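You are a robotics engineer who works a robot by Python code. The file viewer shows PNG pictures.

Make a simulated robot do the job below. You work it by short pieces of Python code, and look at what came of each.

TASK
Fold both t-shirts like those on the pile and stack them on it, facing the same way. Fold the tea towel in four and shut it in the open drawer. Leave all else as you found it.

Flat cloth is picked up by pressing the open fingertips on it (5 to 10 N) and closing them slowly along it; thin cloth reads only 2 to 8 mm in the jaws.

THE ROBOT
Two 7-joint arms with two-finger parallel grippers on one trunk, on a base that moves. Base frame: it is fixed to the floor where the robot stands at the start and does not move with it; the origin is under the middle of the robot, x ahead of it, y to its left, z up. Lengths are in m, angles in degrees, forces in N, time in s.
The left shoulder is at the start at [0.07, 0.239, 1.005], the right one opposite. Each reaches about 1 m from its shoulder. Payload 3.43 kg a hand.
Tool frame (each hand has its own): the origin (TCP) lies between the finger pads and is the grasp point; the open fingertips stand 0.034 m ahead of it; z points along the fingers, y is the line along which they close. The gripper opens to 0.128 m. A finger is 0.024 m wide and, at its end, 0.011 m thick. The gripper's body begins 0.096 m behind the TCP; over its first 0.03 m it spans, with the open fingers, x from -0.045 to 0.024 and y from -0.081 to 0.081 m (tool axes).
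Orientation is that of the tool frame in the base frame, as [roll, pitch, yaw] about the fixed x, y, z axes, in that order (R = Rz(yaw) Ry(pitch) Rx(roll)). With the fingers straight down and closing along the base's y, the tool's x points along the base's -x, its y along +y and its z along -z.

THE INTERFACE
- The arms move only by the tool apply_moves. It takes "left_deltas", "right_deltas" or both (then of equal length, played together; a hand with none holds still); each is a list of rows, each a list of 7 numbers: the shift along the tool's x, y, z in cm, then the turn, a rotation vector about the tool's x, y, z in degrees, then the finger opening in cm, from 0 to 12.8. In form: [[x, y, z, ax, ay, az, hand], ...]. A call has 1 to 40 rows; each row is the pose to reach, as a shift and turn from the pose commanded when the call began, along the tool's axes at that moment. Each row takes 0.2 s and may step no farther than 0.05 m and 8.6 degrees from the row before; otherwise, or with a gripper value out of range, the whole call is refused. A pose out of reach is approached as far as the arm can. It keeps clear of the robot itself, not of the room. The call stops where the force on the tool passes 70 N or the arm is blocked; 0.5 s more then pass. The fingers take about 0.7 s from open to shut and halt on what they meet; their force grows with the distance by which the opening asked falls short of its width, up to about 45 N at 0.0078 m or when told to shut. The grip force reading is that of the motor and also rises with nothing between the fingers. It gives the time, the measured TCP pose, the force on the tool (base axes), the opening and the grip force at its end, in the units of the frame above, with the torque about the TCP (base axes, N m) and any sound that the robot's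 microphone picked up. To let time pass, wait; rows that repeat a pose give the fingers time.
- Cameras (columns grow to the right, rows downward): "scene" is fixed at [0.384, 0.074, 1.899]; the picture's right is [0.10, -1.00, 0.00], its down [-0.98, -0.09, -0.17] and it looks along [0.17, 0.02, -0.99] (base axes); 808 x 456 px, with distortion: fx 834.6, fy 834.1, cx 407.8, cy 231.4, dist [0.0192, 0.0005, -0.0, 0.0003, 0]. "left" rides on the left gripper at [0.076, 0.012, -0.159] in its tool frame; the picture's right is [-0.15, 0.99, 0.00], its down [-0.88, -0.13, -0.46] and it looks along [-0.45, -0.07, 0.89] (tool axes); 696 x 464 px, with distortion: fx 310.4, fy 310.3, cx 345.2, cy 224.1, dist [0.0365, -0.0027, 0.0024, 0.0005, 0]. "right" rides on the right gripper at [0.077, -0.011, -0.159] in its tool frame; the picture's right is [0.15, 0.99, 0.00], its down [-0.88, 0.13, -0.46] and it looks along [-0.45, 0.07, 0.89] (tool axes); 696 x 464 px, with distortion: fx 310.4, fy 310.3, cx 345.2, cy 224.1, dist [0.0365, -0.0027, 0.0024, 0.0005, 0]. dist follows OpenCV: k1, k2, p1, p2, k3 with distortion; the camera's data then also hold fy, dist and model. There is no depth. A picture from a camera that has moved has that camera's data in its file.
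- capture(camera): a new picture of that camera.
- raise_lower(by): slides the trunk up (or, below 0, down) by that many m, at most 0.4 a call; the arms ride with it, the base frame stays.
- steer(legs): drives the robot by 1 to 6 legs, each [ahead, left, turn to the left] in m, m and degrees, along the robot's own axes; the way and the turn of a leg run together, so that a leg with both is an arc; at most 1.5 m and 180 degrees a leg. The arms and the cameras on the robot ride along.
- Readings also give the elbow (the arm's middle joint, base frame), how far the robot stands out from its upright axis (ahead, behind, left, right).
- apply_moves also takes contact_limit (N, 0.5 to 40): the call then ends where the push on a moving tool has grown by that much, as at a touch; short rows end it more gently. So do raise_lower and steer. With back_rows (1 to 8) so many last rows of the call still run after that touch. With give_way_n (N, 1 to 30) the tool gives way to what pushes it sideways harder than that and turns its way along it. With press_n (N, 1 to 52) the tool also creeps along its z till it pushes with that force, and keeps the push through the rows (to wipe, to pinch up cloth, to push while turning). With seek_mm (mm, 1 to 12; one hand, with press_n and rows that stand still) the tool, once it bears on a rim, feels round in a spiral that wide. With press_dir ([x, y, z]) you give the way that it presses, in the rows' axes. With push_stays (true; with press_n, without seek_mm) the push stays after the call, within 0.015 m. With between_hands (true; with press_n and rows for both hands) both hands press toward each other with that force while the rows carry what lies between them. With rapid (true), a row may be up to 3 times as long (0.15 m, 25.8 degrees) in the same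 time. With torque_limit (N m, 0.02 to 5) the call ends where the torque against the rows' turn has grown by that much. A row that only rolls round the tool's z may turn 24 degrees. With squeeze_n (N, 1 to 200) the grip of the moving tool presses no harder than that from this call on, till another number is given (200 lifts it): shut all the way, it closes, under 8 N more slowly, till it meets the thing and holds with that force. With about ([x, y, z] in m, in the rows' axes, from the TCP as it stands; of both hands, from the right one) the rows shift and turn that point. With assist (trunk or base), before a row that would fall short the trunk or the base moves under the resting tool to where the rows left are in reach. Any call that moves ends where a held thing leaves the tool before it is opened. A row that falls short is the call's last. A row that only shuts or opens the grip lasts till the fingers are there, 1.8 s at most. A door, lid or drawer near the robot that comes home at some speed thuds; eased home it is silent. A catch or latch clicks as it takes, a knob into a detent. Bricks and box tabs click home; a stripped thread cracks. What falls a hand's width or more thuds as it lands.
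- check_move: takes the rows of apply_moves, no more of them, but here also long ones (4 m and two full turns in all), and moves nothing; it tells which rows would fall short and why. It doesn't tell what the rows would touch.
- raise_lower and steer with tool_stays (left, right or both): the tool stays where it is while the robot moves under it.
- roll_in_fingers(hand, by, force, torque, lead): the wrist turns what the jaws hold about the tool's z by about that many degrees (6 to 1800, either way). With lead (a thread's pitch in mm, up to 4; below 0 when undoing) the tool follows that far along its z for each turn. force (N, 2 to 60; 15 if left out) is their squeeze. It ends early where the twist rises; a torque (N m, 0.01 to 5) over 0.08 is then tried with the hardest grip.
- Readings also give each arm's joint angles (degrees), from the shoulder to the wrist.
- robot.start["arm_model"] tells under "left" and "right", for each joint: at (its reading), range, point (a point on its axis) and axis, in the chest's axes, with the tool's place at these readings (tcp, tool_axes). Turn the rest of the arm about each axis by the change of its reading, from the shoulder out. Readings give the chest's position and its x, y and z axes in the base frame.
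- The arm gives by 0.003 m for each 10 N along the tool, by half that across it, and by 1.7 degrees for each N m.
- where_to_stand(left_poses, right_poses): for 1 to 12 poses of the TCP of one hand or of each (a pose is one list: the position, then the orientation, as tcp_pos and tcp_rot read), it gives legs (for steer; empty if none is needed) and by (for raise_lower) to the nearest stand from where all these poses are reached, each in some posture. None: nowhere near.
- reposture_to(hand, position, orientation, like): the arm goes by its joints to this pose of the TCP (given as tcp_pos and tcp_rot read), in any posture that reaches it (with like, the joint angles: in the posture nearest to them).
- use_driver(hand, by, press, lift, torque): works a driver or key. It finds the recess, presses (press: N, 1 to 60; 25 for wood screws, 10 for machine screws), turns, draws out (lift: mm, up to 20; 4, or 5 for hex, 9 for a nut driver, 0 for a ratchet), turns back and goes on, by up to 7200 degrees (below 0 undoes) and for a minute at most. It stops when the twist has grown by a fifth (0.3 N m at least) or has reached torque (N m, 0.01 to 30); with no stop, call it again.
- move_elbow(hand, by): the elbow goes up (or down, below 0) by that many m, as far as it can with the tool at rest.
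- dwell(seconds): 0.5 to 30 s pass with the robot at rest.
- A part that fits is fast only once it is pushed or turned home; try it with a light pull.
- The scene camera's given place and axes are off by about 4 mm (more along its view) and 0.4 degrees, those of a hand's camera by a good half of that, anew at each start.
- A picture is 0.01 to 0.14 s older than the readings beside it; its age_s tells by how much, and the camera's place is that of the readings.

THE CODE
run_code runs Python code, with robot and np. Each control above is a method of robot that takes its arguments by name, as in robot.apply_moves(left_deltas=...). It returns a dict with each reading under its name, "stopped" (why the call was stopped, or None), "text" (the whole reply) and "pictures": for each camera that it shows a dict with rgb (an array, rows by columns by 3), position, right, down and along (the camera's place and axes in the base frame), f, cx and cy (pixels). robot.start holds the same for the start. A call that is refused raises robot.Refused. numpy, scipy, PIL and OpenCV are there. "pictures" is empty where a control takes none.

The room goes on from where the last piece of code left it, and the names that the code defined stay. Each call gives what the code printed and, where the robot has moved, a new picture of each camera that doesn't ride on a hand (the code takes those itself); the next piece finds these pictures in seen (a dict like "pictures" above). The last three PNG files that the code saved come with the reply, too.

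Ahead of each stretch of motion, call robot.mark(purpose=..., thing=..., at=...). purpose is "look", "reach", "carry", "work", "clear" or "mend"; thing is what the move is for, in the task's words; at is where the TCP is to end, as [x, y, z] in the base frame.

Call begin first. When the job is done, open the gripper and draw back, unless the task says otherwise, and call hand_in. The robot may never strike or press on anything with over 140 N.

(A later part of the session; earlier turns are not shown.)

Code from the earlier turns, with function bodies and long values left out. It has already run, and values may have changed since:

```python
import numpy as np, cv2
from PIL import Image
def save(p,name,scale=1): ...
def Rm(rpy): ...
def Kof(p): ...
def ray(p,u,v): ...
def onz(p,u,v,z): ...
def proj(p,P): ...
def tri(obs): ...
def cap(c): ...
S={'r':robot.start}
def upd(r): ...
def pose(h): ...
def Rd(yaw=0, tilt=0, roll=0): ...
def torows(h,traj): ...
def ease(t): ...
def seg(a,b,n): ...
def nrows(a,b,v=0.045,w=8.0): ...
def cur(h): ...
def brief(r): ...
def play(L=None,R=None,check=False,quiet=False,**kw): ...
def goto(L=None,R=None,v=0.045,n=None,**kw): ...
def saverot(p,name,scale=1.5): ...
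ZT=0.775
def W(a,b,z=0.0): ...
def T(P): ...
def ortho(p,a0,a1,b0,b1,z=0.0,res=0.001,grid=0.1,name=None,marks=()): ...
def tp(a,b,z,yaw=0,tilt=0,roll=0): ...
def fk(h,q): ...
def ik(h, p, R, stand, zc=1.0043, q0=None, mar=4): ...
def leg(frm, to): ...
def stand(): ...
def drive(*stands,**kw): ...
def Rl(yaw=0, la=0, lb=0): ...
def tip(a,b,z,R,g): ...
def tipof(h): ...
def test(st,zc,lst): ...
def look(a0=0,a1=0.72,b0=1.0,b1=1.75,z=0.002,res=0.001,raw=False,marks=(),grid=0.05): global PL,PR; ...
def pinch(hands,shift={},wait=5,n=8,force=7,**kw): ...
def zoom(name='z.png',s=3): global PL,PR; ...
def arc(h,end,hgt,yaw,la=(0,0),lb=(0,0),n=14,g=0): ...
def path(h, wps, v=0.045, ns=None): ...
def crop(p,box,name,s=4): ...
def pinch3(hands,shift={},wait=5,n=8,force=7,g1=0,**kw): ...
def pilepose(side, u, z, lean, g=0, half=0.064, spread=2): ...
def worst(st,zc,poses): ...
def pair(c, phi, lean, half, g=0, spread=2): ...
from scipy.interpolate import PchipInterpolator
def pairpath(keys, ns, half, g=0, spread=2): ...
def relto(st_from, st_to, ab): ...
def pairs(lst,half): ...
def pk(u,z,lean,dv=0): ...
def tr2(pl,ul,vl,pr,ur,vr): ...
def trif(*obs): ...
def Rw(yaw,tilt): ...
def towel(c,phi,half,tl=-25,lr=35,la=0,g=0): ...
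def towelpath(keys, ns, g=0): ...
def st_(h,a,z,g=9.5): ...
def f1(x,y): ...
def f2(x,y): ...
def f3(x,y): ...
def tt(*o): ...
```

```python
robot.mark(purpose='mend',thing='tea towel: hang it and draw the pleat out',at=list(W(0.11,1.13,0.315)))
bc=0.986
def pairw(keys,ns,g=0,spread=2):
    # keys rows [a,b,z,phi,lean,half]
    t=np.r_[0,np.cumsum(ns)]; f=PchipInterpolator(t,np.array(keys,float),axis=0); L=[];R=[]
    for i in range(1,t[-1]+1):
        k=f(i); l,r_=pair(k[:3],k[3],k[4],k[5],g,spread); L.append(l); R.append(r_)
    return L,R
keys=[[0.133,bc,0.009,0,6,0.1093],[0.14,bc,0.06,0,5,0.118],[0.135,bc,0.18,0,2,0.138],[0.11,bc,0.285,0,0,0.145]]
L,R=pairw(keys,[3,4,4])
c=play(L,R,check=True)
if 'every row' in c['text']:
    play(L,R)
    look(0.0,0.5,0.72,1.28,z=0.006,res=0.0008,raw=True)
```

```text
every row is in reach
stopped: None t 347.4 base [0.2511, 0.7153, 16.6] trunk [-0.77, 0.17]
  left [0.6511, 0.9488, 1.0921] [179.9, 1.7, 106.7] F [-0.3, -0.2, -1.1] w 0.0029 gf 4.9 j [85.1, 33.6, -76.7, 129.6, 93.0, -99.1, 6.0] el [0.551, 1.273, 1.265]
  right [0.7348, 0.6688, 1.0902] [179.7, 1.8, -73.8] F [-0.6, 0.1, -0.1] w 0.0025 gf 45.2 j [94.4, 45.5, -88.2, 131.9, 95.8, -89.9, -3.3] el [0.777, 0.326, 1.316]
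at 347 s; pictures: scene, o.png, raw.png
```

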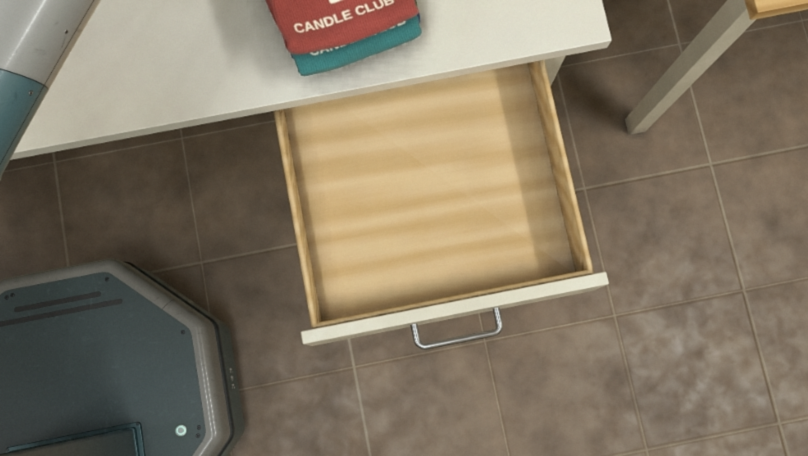

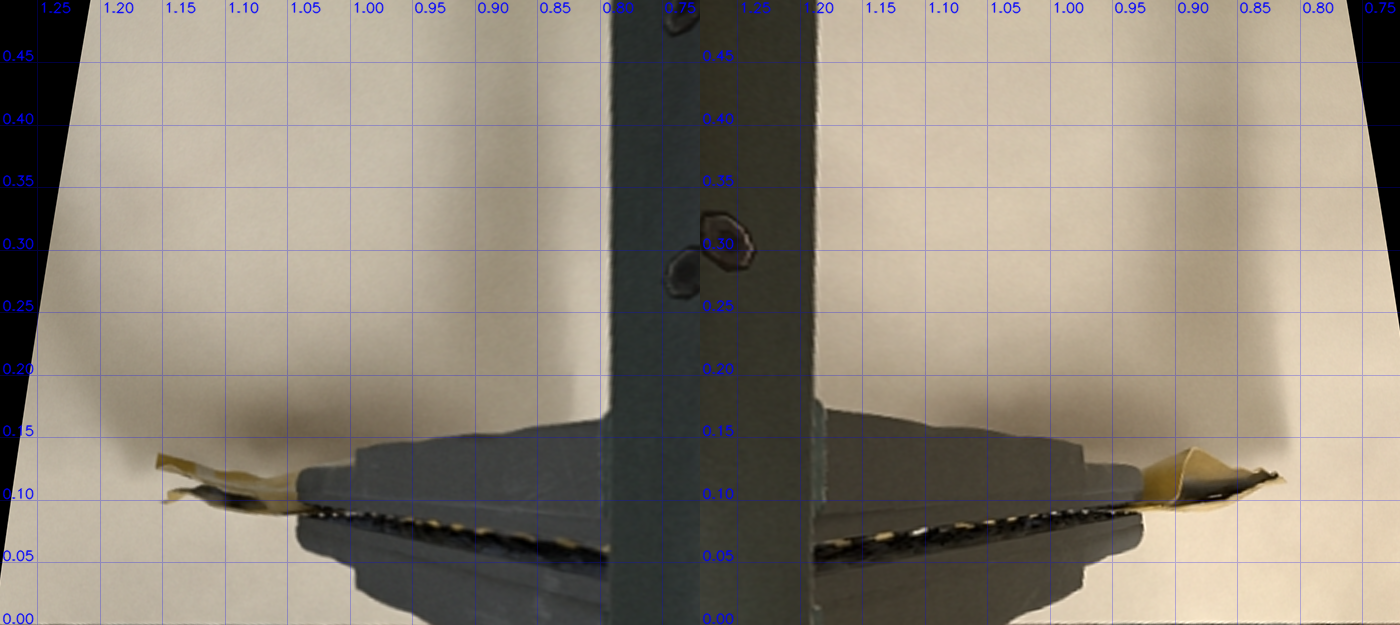

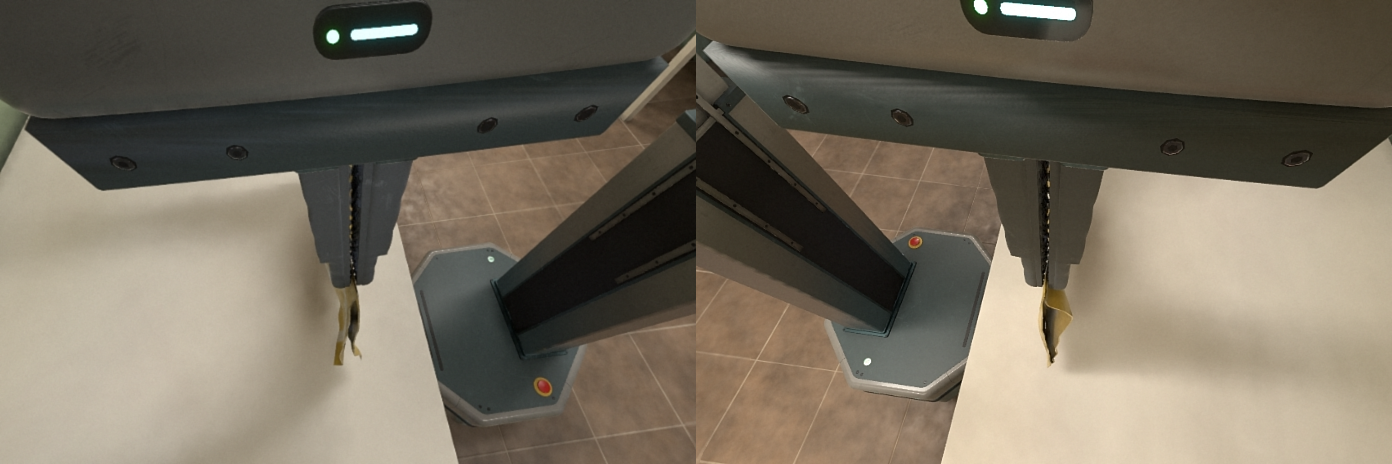

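```python
def rot(p): return p['rgb'][::-1,::-1]
a=Image.fromarray(rot(PL)).crop((290,240,410,390)).resize((720,900),Image.LANCZOS)
b=Image.fromarray(rot(PR)).crop((290,240,410,390)).resize((720,900),Image.LANCZOS)
Image.fromarray(np.hstack([np.array(a),np.array(b)])).save('z.png')
print(S['r']['text'])
```

```text
time: 347.4
left_tcp_pos: [0.6511, 0.9488, 1.0921]
left_tcp_rot: [179.9, 1.7, 106.7]
left_force: [-0.3, -0.2, -1.1]
left_ft_torque: [0.02, -0.05, 0.0]
left_gripper_width: 0.0029
left_grip_force: 4.9
left_joint angles: [85.1, 33.6, -76.7, 129.6, 93.0, -99.1, 6.0]
left_elbow: [0.551, 1.273, 1.265]
right_tcp_pos: [0.7348, 0.6688, 1.0902]
right_tcp_rot: [179.7, 1.8, -73.8]
right_force: [-0.6, 0.1, -0.1]
right_ft_torque: [0.02, -0.17, -0.01]
right_gripper_width: 0.0025
right_grip_force: 45.2
right_joint angles: [94.4, 45.5, -88.2, 131.9, 95.8, -89.9, -3.3]
right_elbow: [0.777, 0.326, 1.316]
left joints allow a turn about the tool's z of: [170.0, -160.0]
right joints allow a turn about the tool's z of: [170.0, -160.0]
trunk travel left (down, up): [-0.77, 0.17]
robot x, y, heading: [0.2511, 0.7153, 16.6]
stands out: [0.52, 0.3, 0.52, 0.59]
chest position: [0.2575, 0.7167, 1.2895]
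chest axes: [[0.959, 0.2833, -0.0039], [-0.2833, 0.959, 0.0003], [0.0039, 0.0008, 1.0]]
at 347 s; pictures: z.png
```

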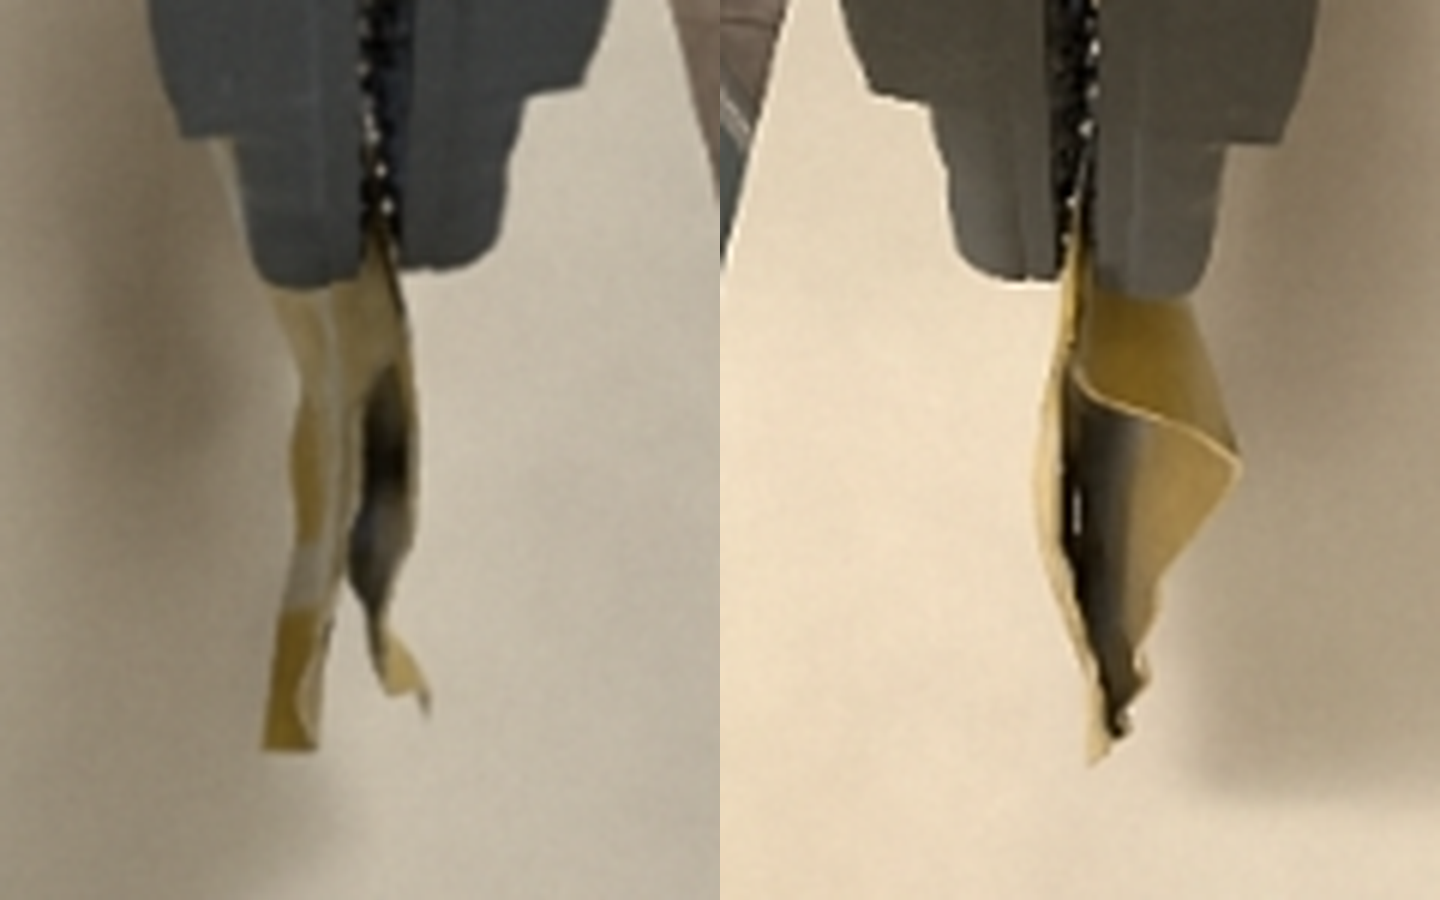

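```python
for ae,le in ((0.36,-25),(0.36,-18),(0.36,-12),(0.34,-20)):
    keys=[[0.11,bc,0.285,0,0,0.145],[0.05,bc,0.262,0,-5,0.149],[0.055,bc,0.228,0,-8,0.150],[0.16,bc,0.15,0,le*0.7,0.150],[0.28,bc,0.06,0,le,0.150],[ae,bc,0.02,0,le,0.150]]
    L,R=pairw(keys,[3,2,5,6,4])
    l2,r2=pairs([([ae,bc,0.02,0,le],2.0),([ae+0.04,bc,0.019,0,le],2.0),([ae+0.04,bc,0.06,0,le/2],2.0)],0.15)
    print(ae,le); c=play(L+l2,R+r2,check=True)
```

```text
0.36 -25
left hand would fall short: row 20, 21, 22, 23 (row 20: the arm is stretched; short by 0.023 m and 0.0 degrees; another posture of the arm reaches the last pose; with assist the robot looks for a place from which the rows are in reach)
right hand would fall short: row 20, 21, 22, 23 (row 20: the arm is stretched; short by 0.016 m and 0.0 degrees; another posture of the arm reaches the last pose; with assist the robot looks for a place from which the rows are in reach)
0.36 -18
left hand would fall short: row 22 (row 22: the arm is stretched; short by 0.03 m and 0.0 degrees; another posture of the arm reaches the last pose; with assist the robot looks for a place from which the rows are in reach)
right hand would fall short: row 22 (row 22: the arm is stretched; short by 0.023 m and 0.0 degrees; another posture of the arm reaches the last pose; with assist the robot looks for a place from which the rows are in reach)
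0.36 -12
every row is in reach
0.34 -20
left hand would fall short: row 22 (row 22: the arm is stretched; short by 0.02 m and 0.0 degrees; another posture of the arm reaches the last pose; with assist the robot looks for a place from which the rows are in reach)
right hand would fall short: row 22 (row 22: the arm is stretched; short by 0.013 m and 0.0 degrees; another posture of the arm reaches the last pose; with assist the robot looks for a place from which the rows are in reach)
at 349 s; pictures: scene
```

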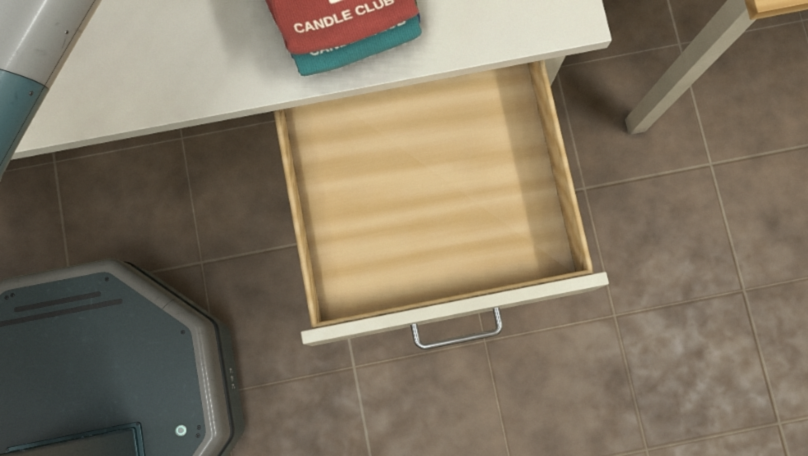

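```python
robot.mark(purpose='mend',thing='tea towel: lay it flat again, halved',at=list(W(0.35,1.136,0.054)))
ae,le=0.355,-12
keys=[[0.11,bc,0.285,0,0,0.145],[0.05,bc,0.258,0,-4,0.149],[0.078,bc,0.222,0,-7,0.150],[0.17,bc,0.148,0,-10,0.150],[0.285,bc,0.06,0,le,0.150],[ae,bc,0.02,0,le,0.150]]
L,R=pairw(keys,[4,3,5,6,4])
c=play(L,R,check=True)
if 'every row' in c['text']:
    play(L,R)
    look(0.0,0.5,0.72,1.28,z=0.006,res=0.0008,raw=True)
```

```text
every row is in reach
stopped: None t 354.0 base [0.2511, 0.7153, 16.6] trunk [-0.77, 0.17]
  left [0.892, 1.0253, 0.8279] [-167.9, 2.0, 106.6] F [-1.2, -1.2, -0.2] w 0.0029 gf 5.0 j [69.2, 12.7, -84.5, 50.1, 82.7, -85.8, -53.2] el [0.616, 1.138, 1.143]
  right [0.9769, 0.7374, 0.8279] [168.3, 2.1, -73.6] F [-1.1, -0.2, 0.2] w 0.0025 gf 45.2 j [72.9, 19.8, -94.0, 54.0, 90.9, -81.0, -56.3] el [0.799, 0.508, 1.167]
at 354 s; pictures: scene, o.png, raw.png
```

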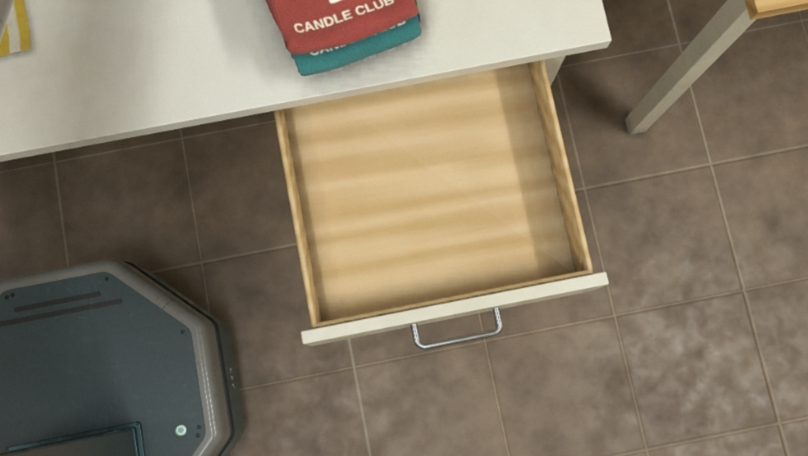

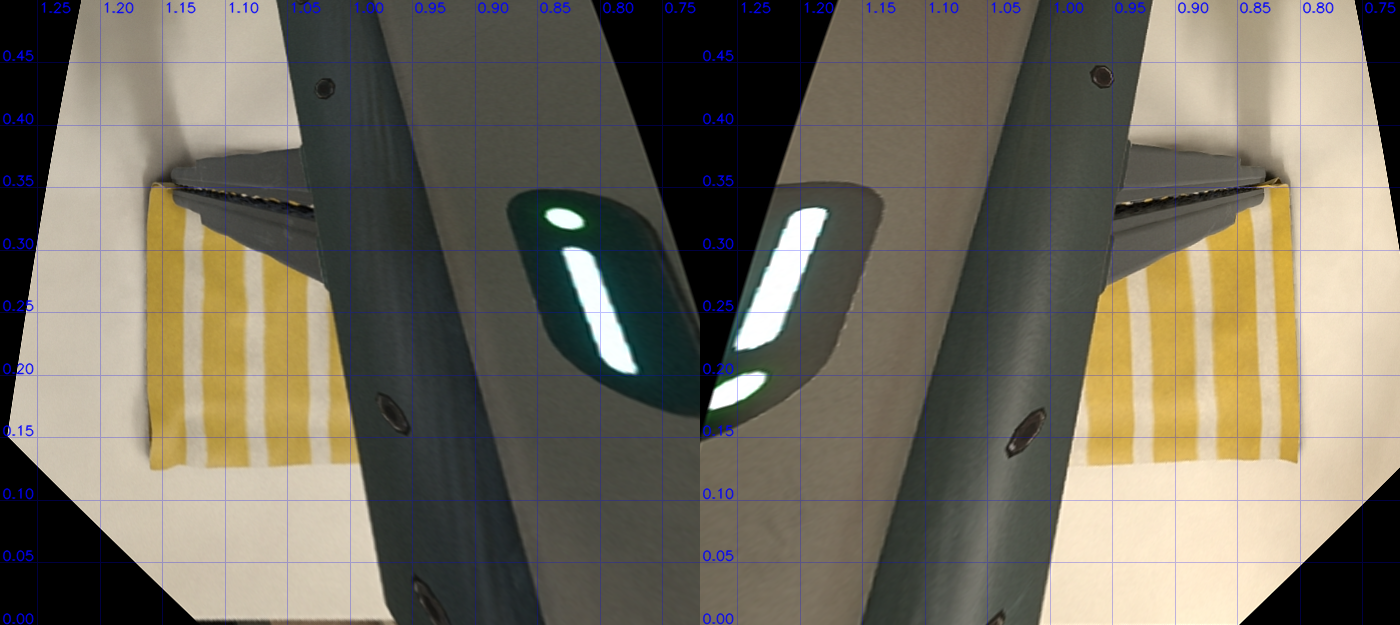

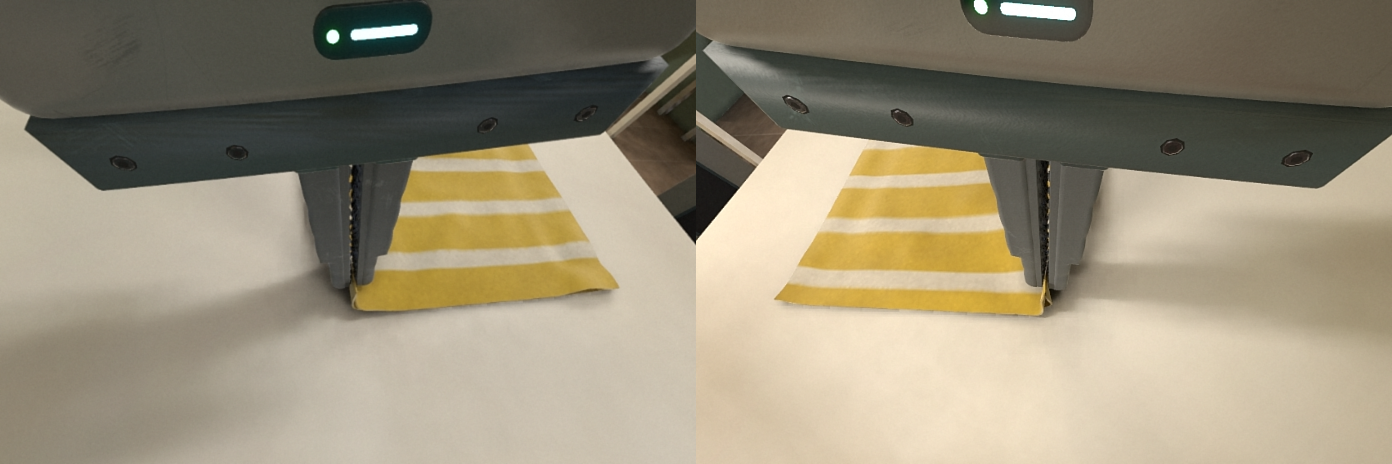

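```python
a=Image.fromarray(rot(PL)).crop((340,130,640,330)).resize((1350,900),Image.LANCZOS); a.save('z1.png')
b=Image.fromarray(rot(PR)).crop((60,130,360,330)).resize((1350,900),Image.LANCZOS); b.save('z2.png')
crop(seen['scene'],(0,0,100,80),'z3.png',s=8)
```

```text
at 354 s; pictures: z1.png, z2.png, z3.png
```

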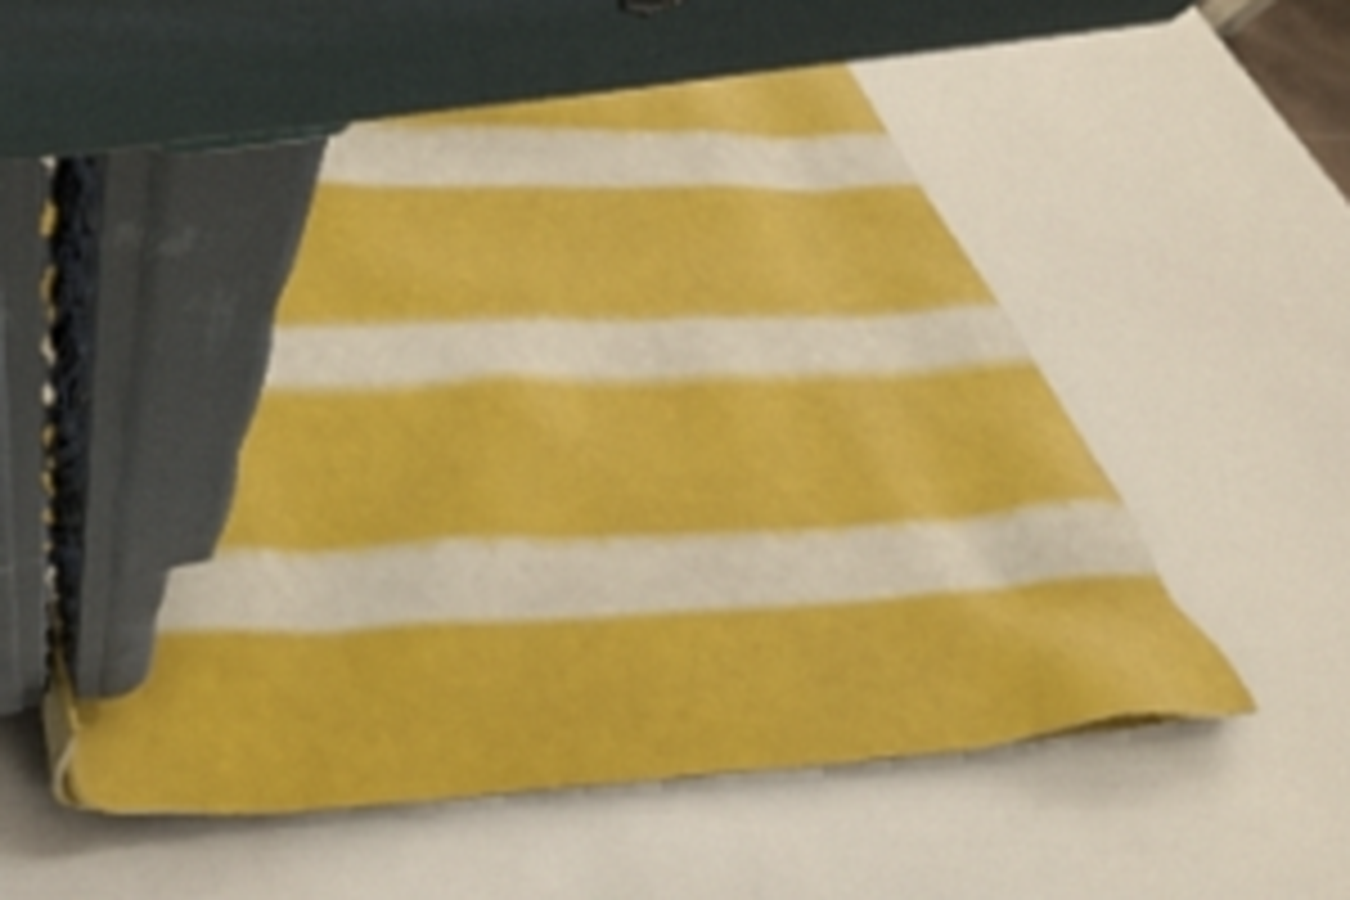

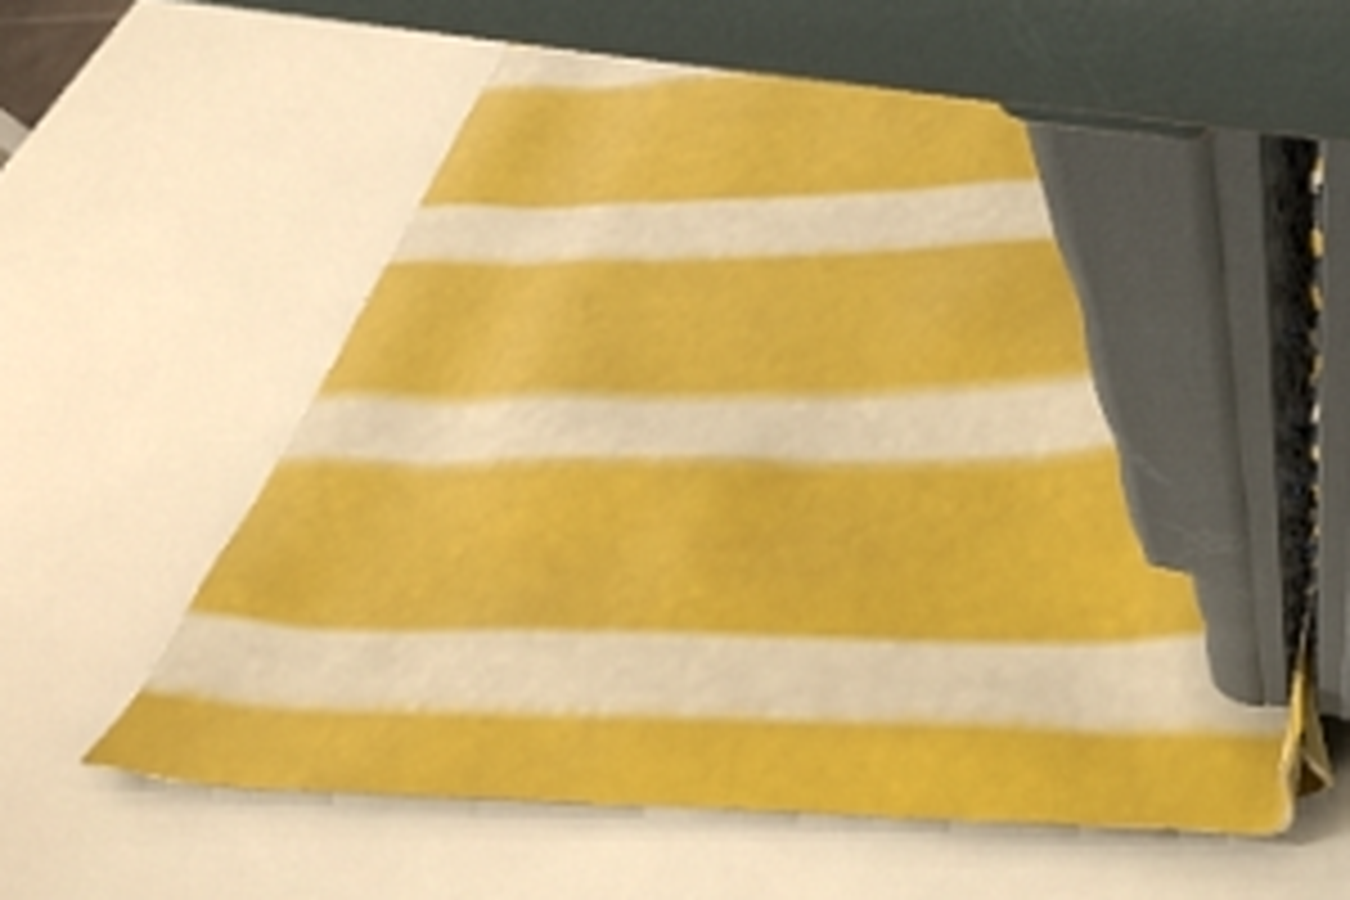

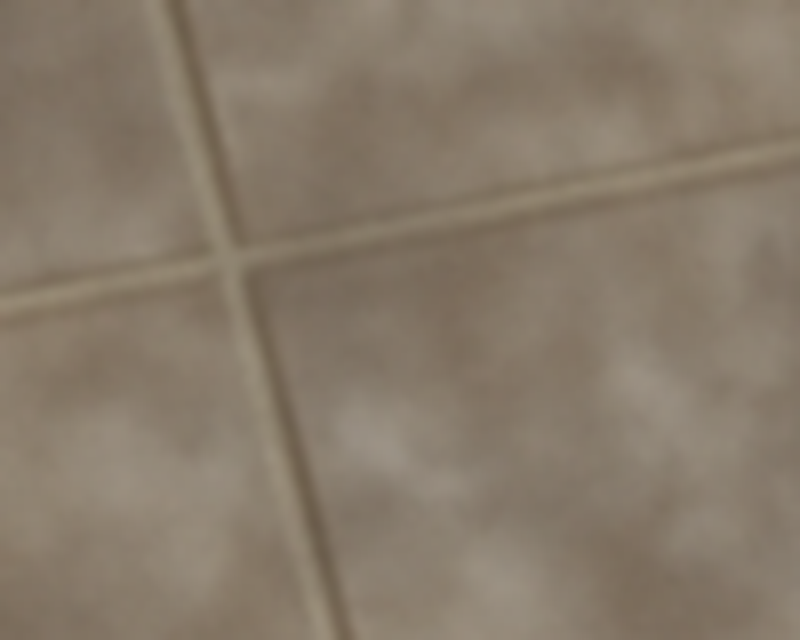

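```python
ps=cap('scene')
Image.fromarray(ps['rgb'][0:80,0:80]).resize((800,800),Image.LANCZOS).save('z3.png')
for uv in ((31,52),(0,57),(22,0)):
    print(uv,T(onz(ps,uv[0],uv[1],ZT+0.006)) if True else '')
```

```text
(31, 52) [0.1418 0.8026 0.006 ]
(0, 57) [0.1425 0.8458 0.006 ]
(22, 0) [0.2212 0.8055 0.006 ]
at 354 s; pictures: z3.png
```

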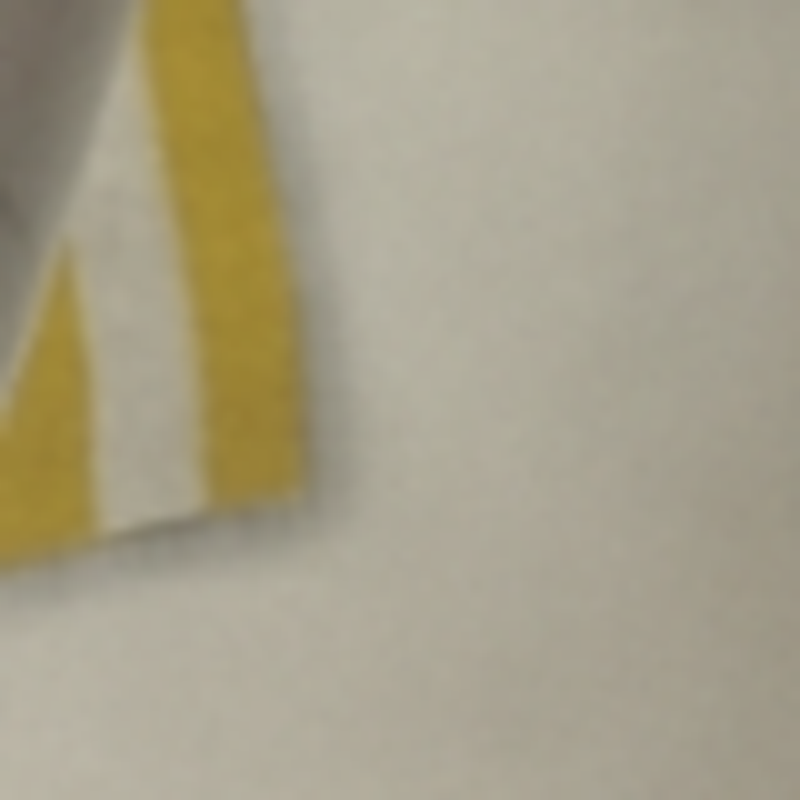

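```python
def avg(c,n=6):
    return np.mean([cap(c)['rgb'].astype(float) for i in range(n)],axis=0)
AL=avg('left')[::-1,::-1]; AR=avg('right')[::-1,::-1]
def enh(im,box,s,gam=0.8):
    x0,y0,x1,y1=box; c=im[y0:y1,x0:x1]; c=np.clip(((c-c.min())/(c.max()-c.min()))**gam*255,0,255).astype(np.uint8)
    return np.array(Image.fromarray(c).resize(((x1-x0)*s,(y1-y0)*s),Image.BICUBIC))
Image.fromarray(np.vstack([enh(AL,(530,270,630,310),12),enh(AR,(70,280,170,320),12)])).save('z1.png')
```

```text
at 354 s; pictures: z1.png
```

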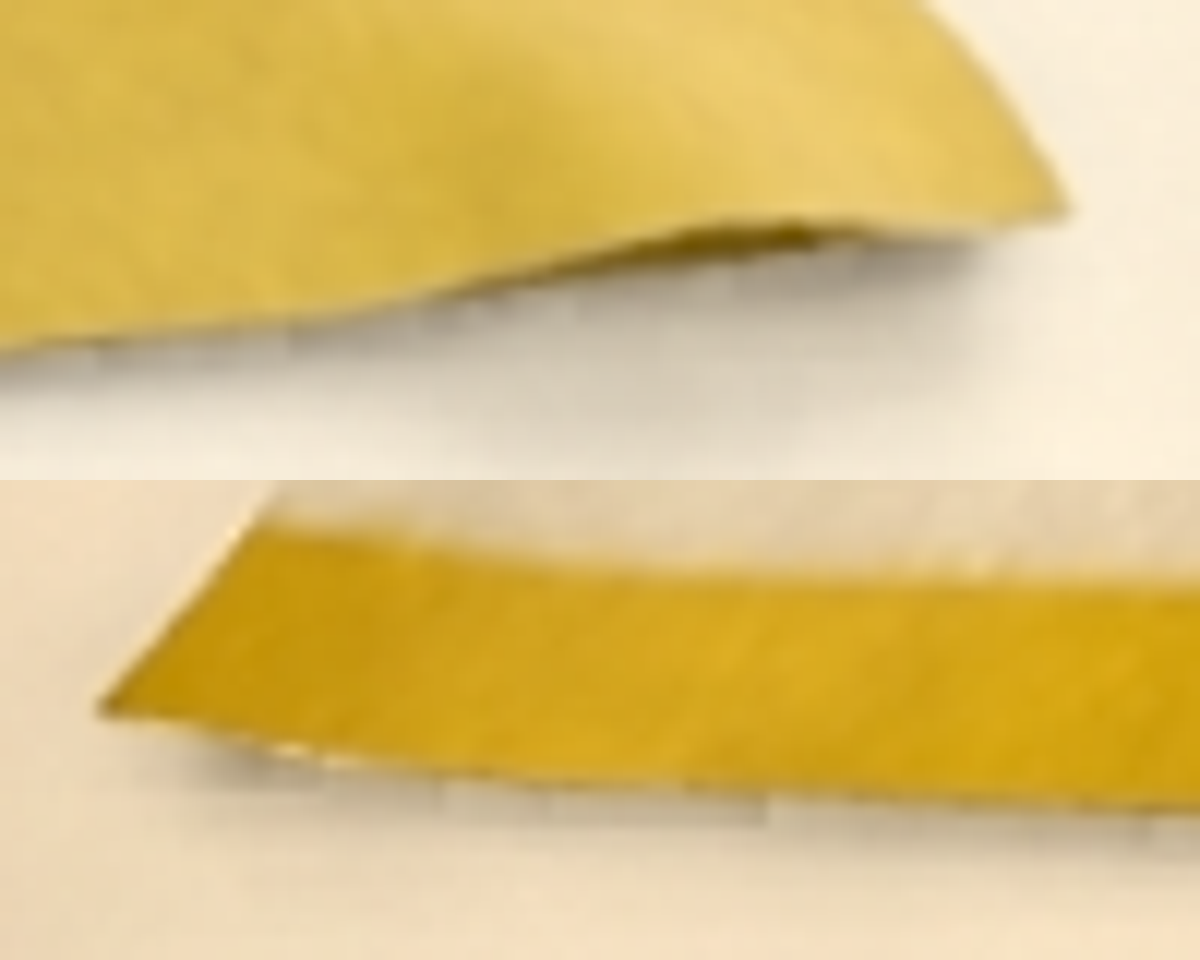

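```python
keys=[[ae,bc,0.02,0,le,0.150],[0.30,bc,0.10,0,-10,0.150],[0.17,bc,0.245,0,-8,0.149],[0.06,bc,0.275,0,-10,0.149],[-0.04,bc,0.268,0,-14,0.149]]
L,R=pairw(keys,[3,6,4,5])
keys2=[[-0.04,bc,0.268,0,-14,0.149],[-0.04,bc,0.205,0,-14,0.149],[0.05,bc,0.195,0,-12,0.150],[0.17,bc,0.135,0,-12,0.150],[0.285,bc,0.055,0,le,0.150],[ae,bc,0.02,0,le,0.150]]
L2,R2=pairw(keys2,[3,4,4,5,3])
c=play(L,R,check=True)
c2=play(L[2::3]+L2,R[2::3]+R2,check=True)
```

```text
right hand would fall short: row 18 (row 18: joint 4 at its end (1 is at the shoulder); short by 0.015 m and 1.0 degrees; the last pose is in reach with the trunk moved by -0.1 m; with assist the robot looks for a place from which the rows are in reach)
right hand would fall short: row 6, 7, 8, 9 (row 6: joint 4 at its end (1 is at the shoulder); short by 0.014 m and 0.0 degrees; another posture of the arm reaches the last pose; with assist the robot looks for a place from which the rows are in reach)
at 354 s; pictures: scene
```

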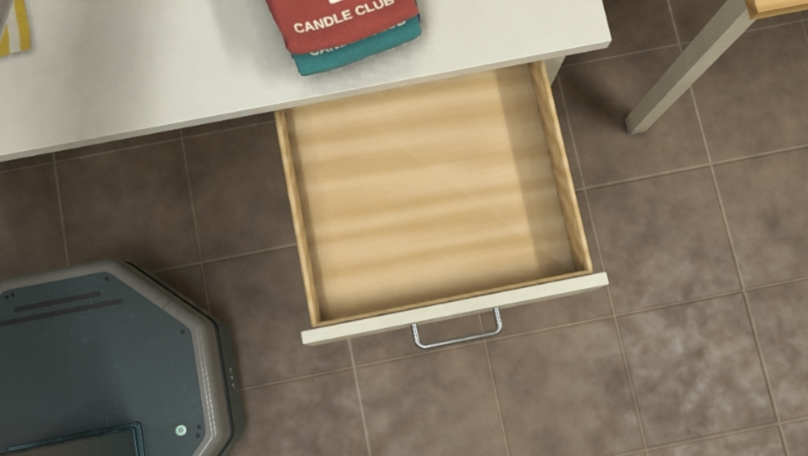

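```python
keys=[[ae,bc,0.02,0,le,0.150],[0.30,bc,0.10,0,-12,0.150],[0.17,bc,0.245,0,-13,0.149],[0.06,bc,0.275,0,-16,0.149],[-0.04,bc,0.268,0,-20,0.149]]
L,R=pairw(keys,[3,6,4,5])
keys2=[[-0.04,bc,0.268,0,-20,0.149],[-0.04,bc,0.205,0,-20,0.149],[0.05,bc,0.195,0,-16,0.150],[0.17,bc,0.135,0,-13,0.150],[0.285,bc,0.055,0,le,0.150],[ae,bc,0.02,0,le,0.150]]
L2,R2=pairw(keys2,[3,4,4,5,3])
c2=play(L+L2,R+R2,check=True)
if 'every row' in c2['text']:
    robot.mark(purpose='mend',thing='tea towel: hang it again to free the tucked edge',at=list(L[-1][0]))
    play(L,R)
    look(-0.2,0.3,0.72,1.28,z=0.03,res=0.0008,raw=True)
```

```text
every row is in reach
stopped: None t 358.2 base [0.2511, 0.7153, 16.6] trunk [-0.77, 0.17]
  left [0.5164, 0.9138, 1.0744] [-160.2, 2.0, 106.9] F [-0.5, -1.5, -0.2] w 0.0029 gf 4.9 j [79.8, 33.8, -76.7, 139.9, 108.7, -93.7, 17.7] el [0.546, 1.273, 1.232]
  right [0.6044, 0.6257, 1.077] [159.8, 2.1, -73.8] F [0.0, -0.4, -0.4] w 0.0025 gf 44.4 j [90.3, 47.3, -88.3, 142.1, 111.5, -87.3, 4.3] el [0.772, 0.314, 1.293]
at 358 s; pictures: scene, o.png, raw.png
```

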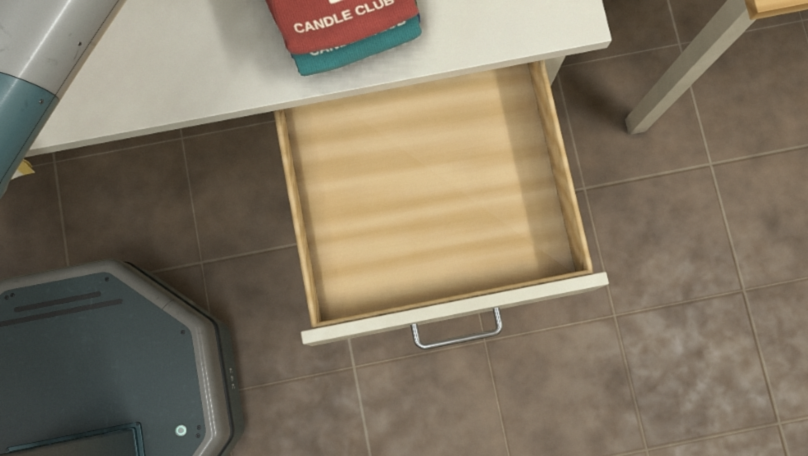

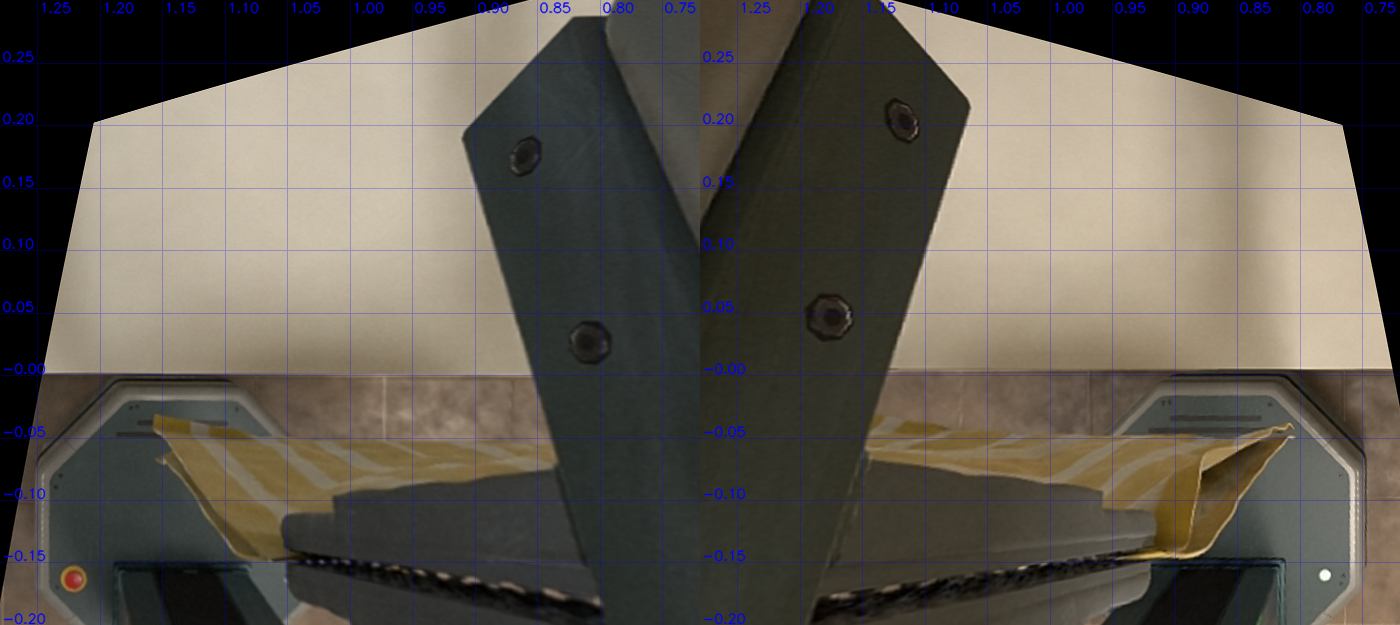

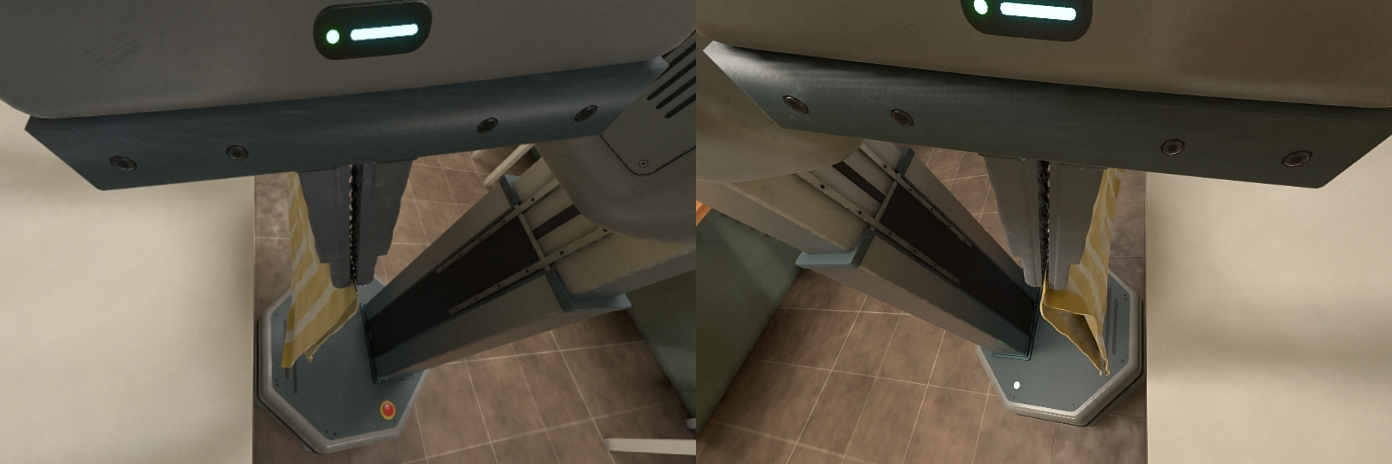

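```python
AL=avg('left')[::-1,::-1]; AR=avg('right')[::-1,::-1]
Image.fromarray(np.hstack([enh(AL,(265,230,385,390),6),enh(AR,(320,230,440,390),6)])).save('z1.png')
ps=cap('scene')
Image.fromarray(ps['rgb'][130:210,0:80]).resize((800,800),Image.LANCZOS).save('z3.png')
```

```text
at 360 s; pictures: z1.png, z3.png
```

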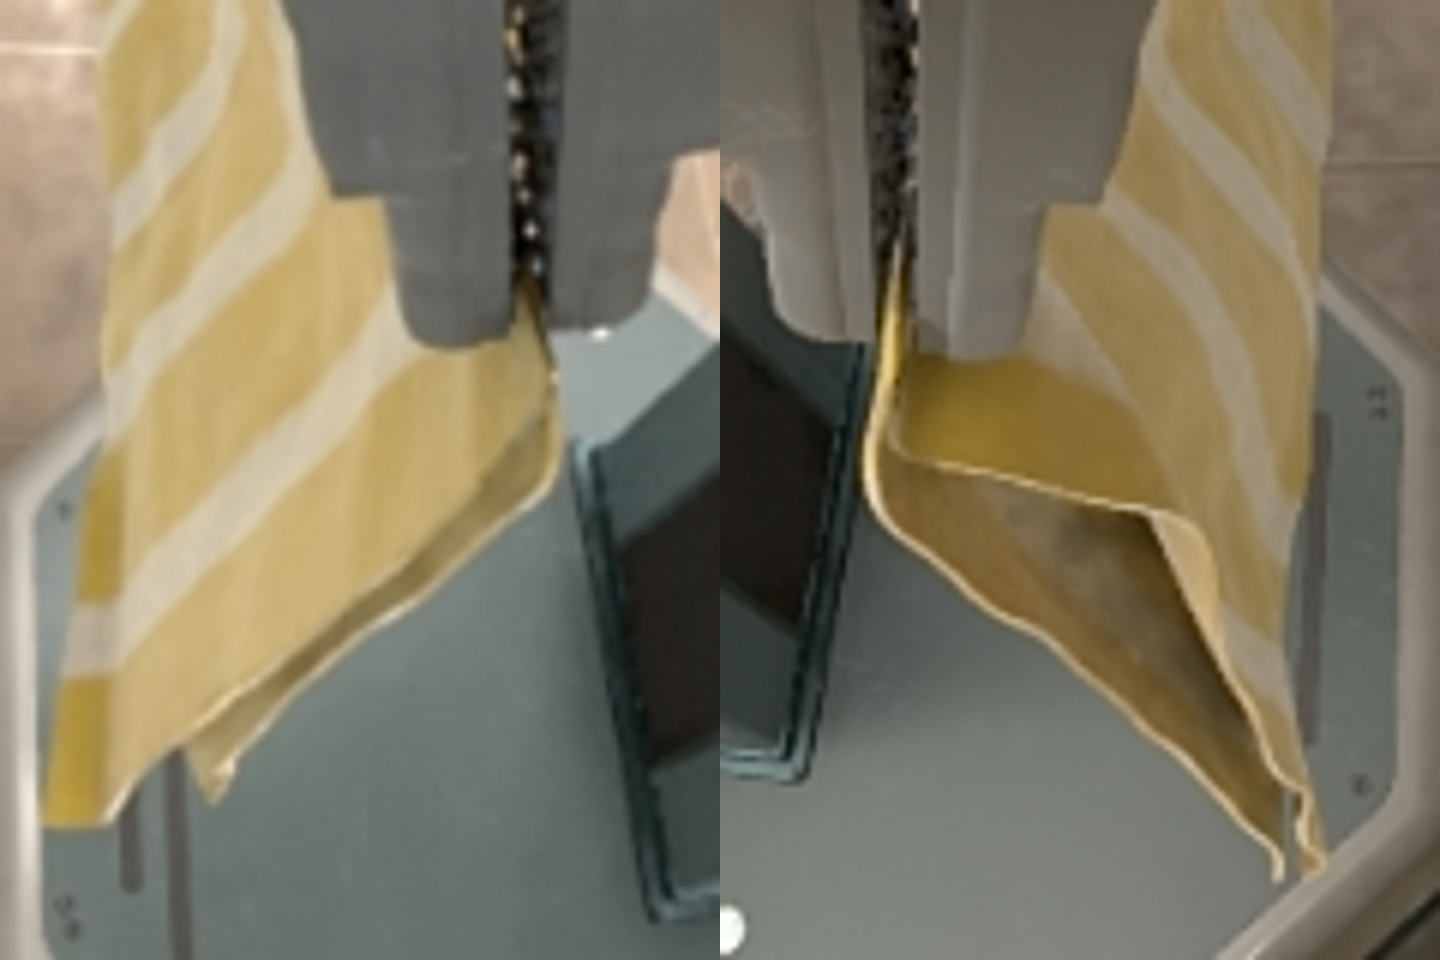

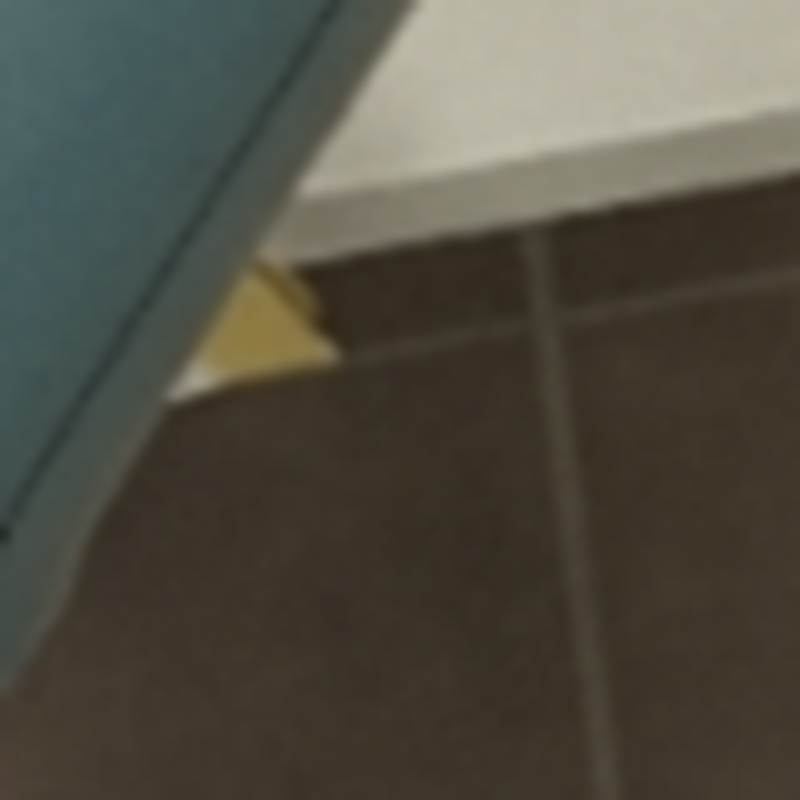

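```python
keys2=[[-0.04,bc,0.268,0,-20,0.149],[-0.04,bc,0.19,0,-20,0.149],[0.05,bc,0.17,0,-16,0.150],[0.17,bc,0.115,0,-13,0.150],[0.285,bc,0.05,0,le,0.150],[0.35,bc,0.02,0,le,0.150]]
L2,R2=pairw(keys2,[4,4,5,5,4])
c2=play(L2,R2,check=True)
if 'every row' in c2['text']:
    robot.mark(purpose='mend',thing='tea towel: lay it flat, halved',at=list(L2[-1][0]))
    play(L2,R2)
    look(0.0,0.5,0.72,1.28,z=0.006,res=0.0008,raw=False)
    AL=avg('left')[::-1,::-1]; AR=avg('right')[::-1,::-1]
    Image.fromarray(np.vstack([enh(AL,(340,140,660,330),4,1),enh(AR,(40,140,360,330),4,1)])).save('z1.png')
```

```text
every row is in reach
stopped: None t 365.3 base [0.2511, 0.7153, 16.6] trunk [-0.77, 0.17]
  left [0.8863, 1.0245, 0.8274] [-167.7, 2.2, 107.0] F [-1.3, -0.9, -0.1] w 0.0029 gf 5.1 j [69.1, 13.8, -84.6, 52.4, 83.0, -85.8, -51.7] el [0.613, 1.145, 1.142]
  right [0.9716, 0.7353, 0.8273] [167.9, 1.6, -73.4] F [-1.0, -0.1, 0.7] w 0.0025 gf 45.5 j [73.3, 20.3, -95.2, 55.6, 91.4, -80.9, -55.2] el [0.8, 0.504, 1.169]
at 365 s; pictures: scene, o.png, z1.png
```

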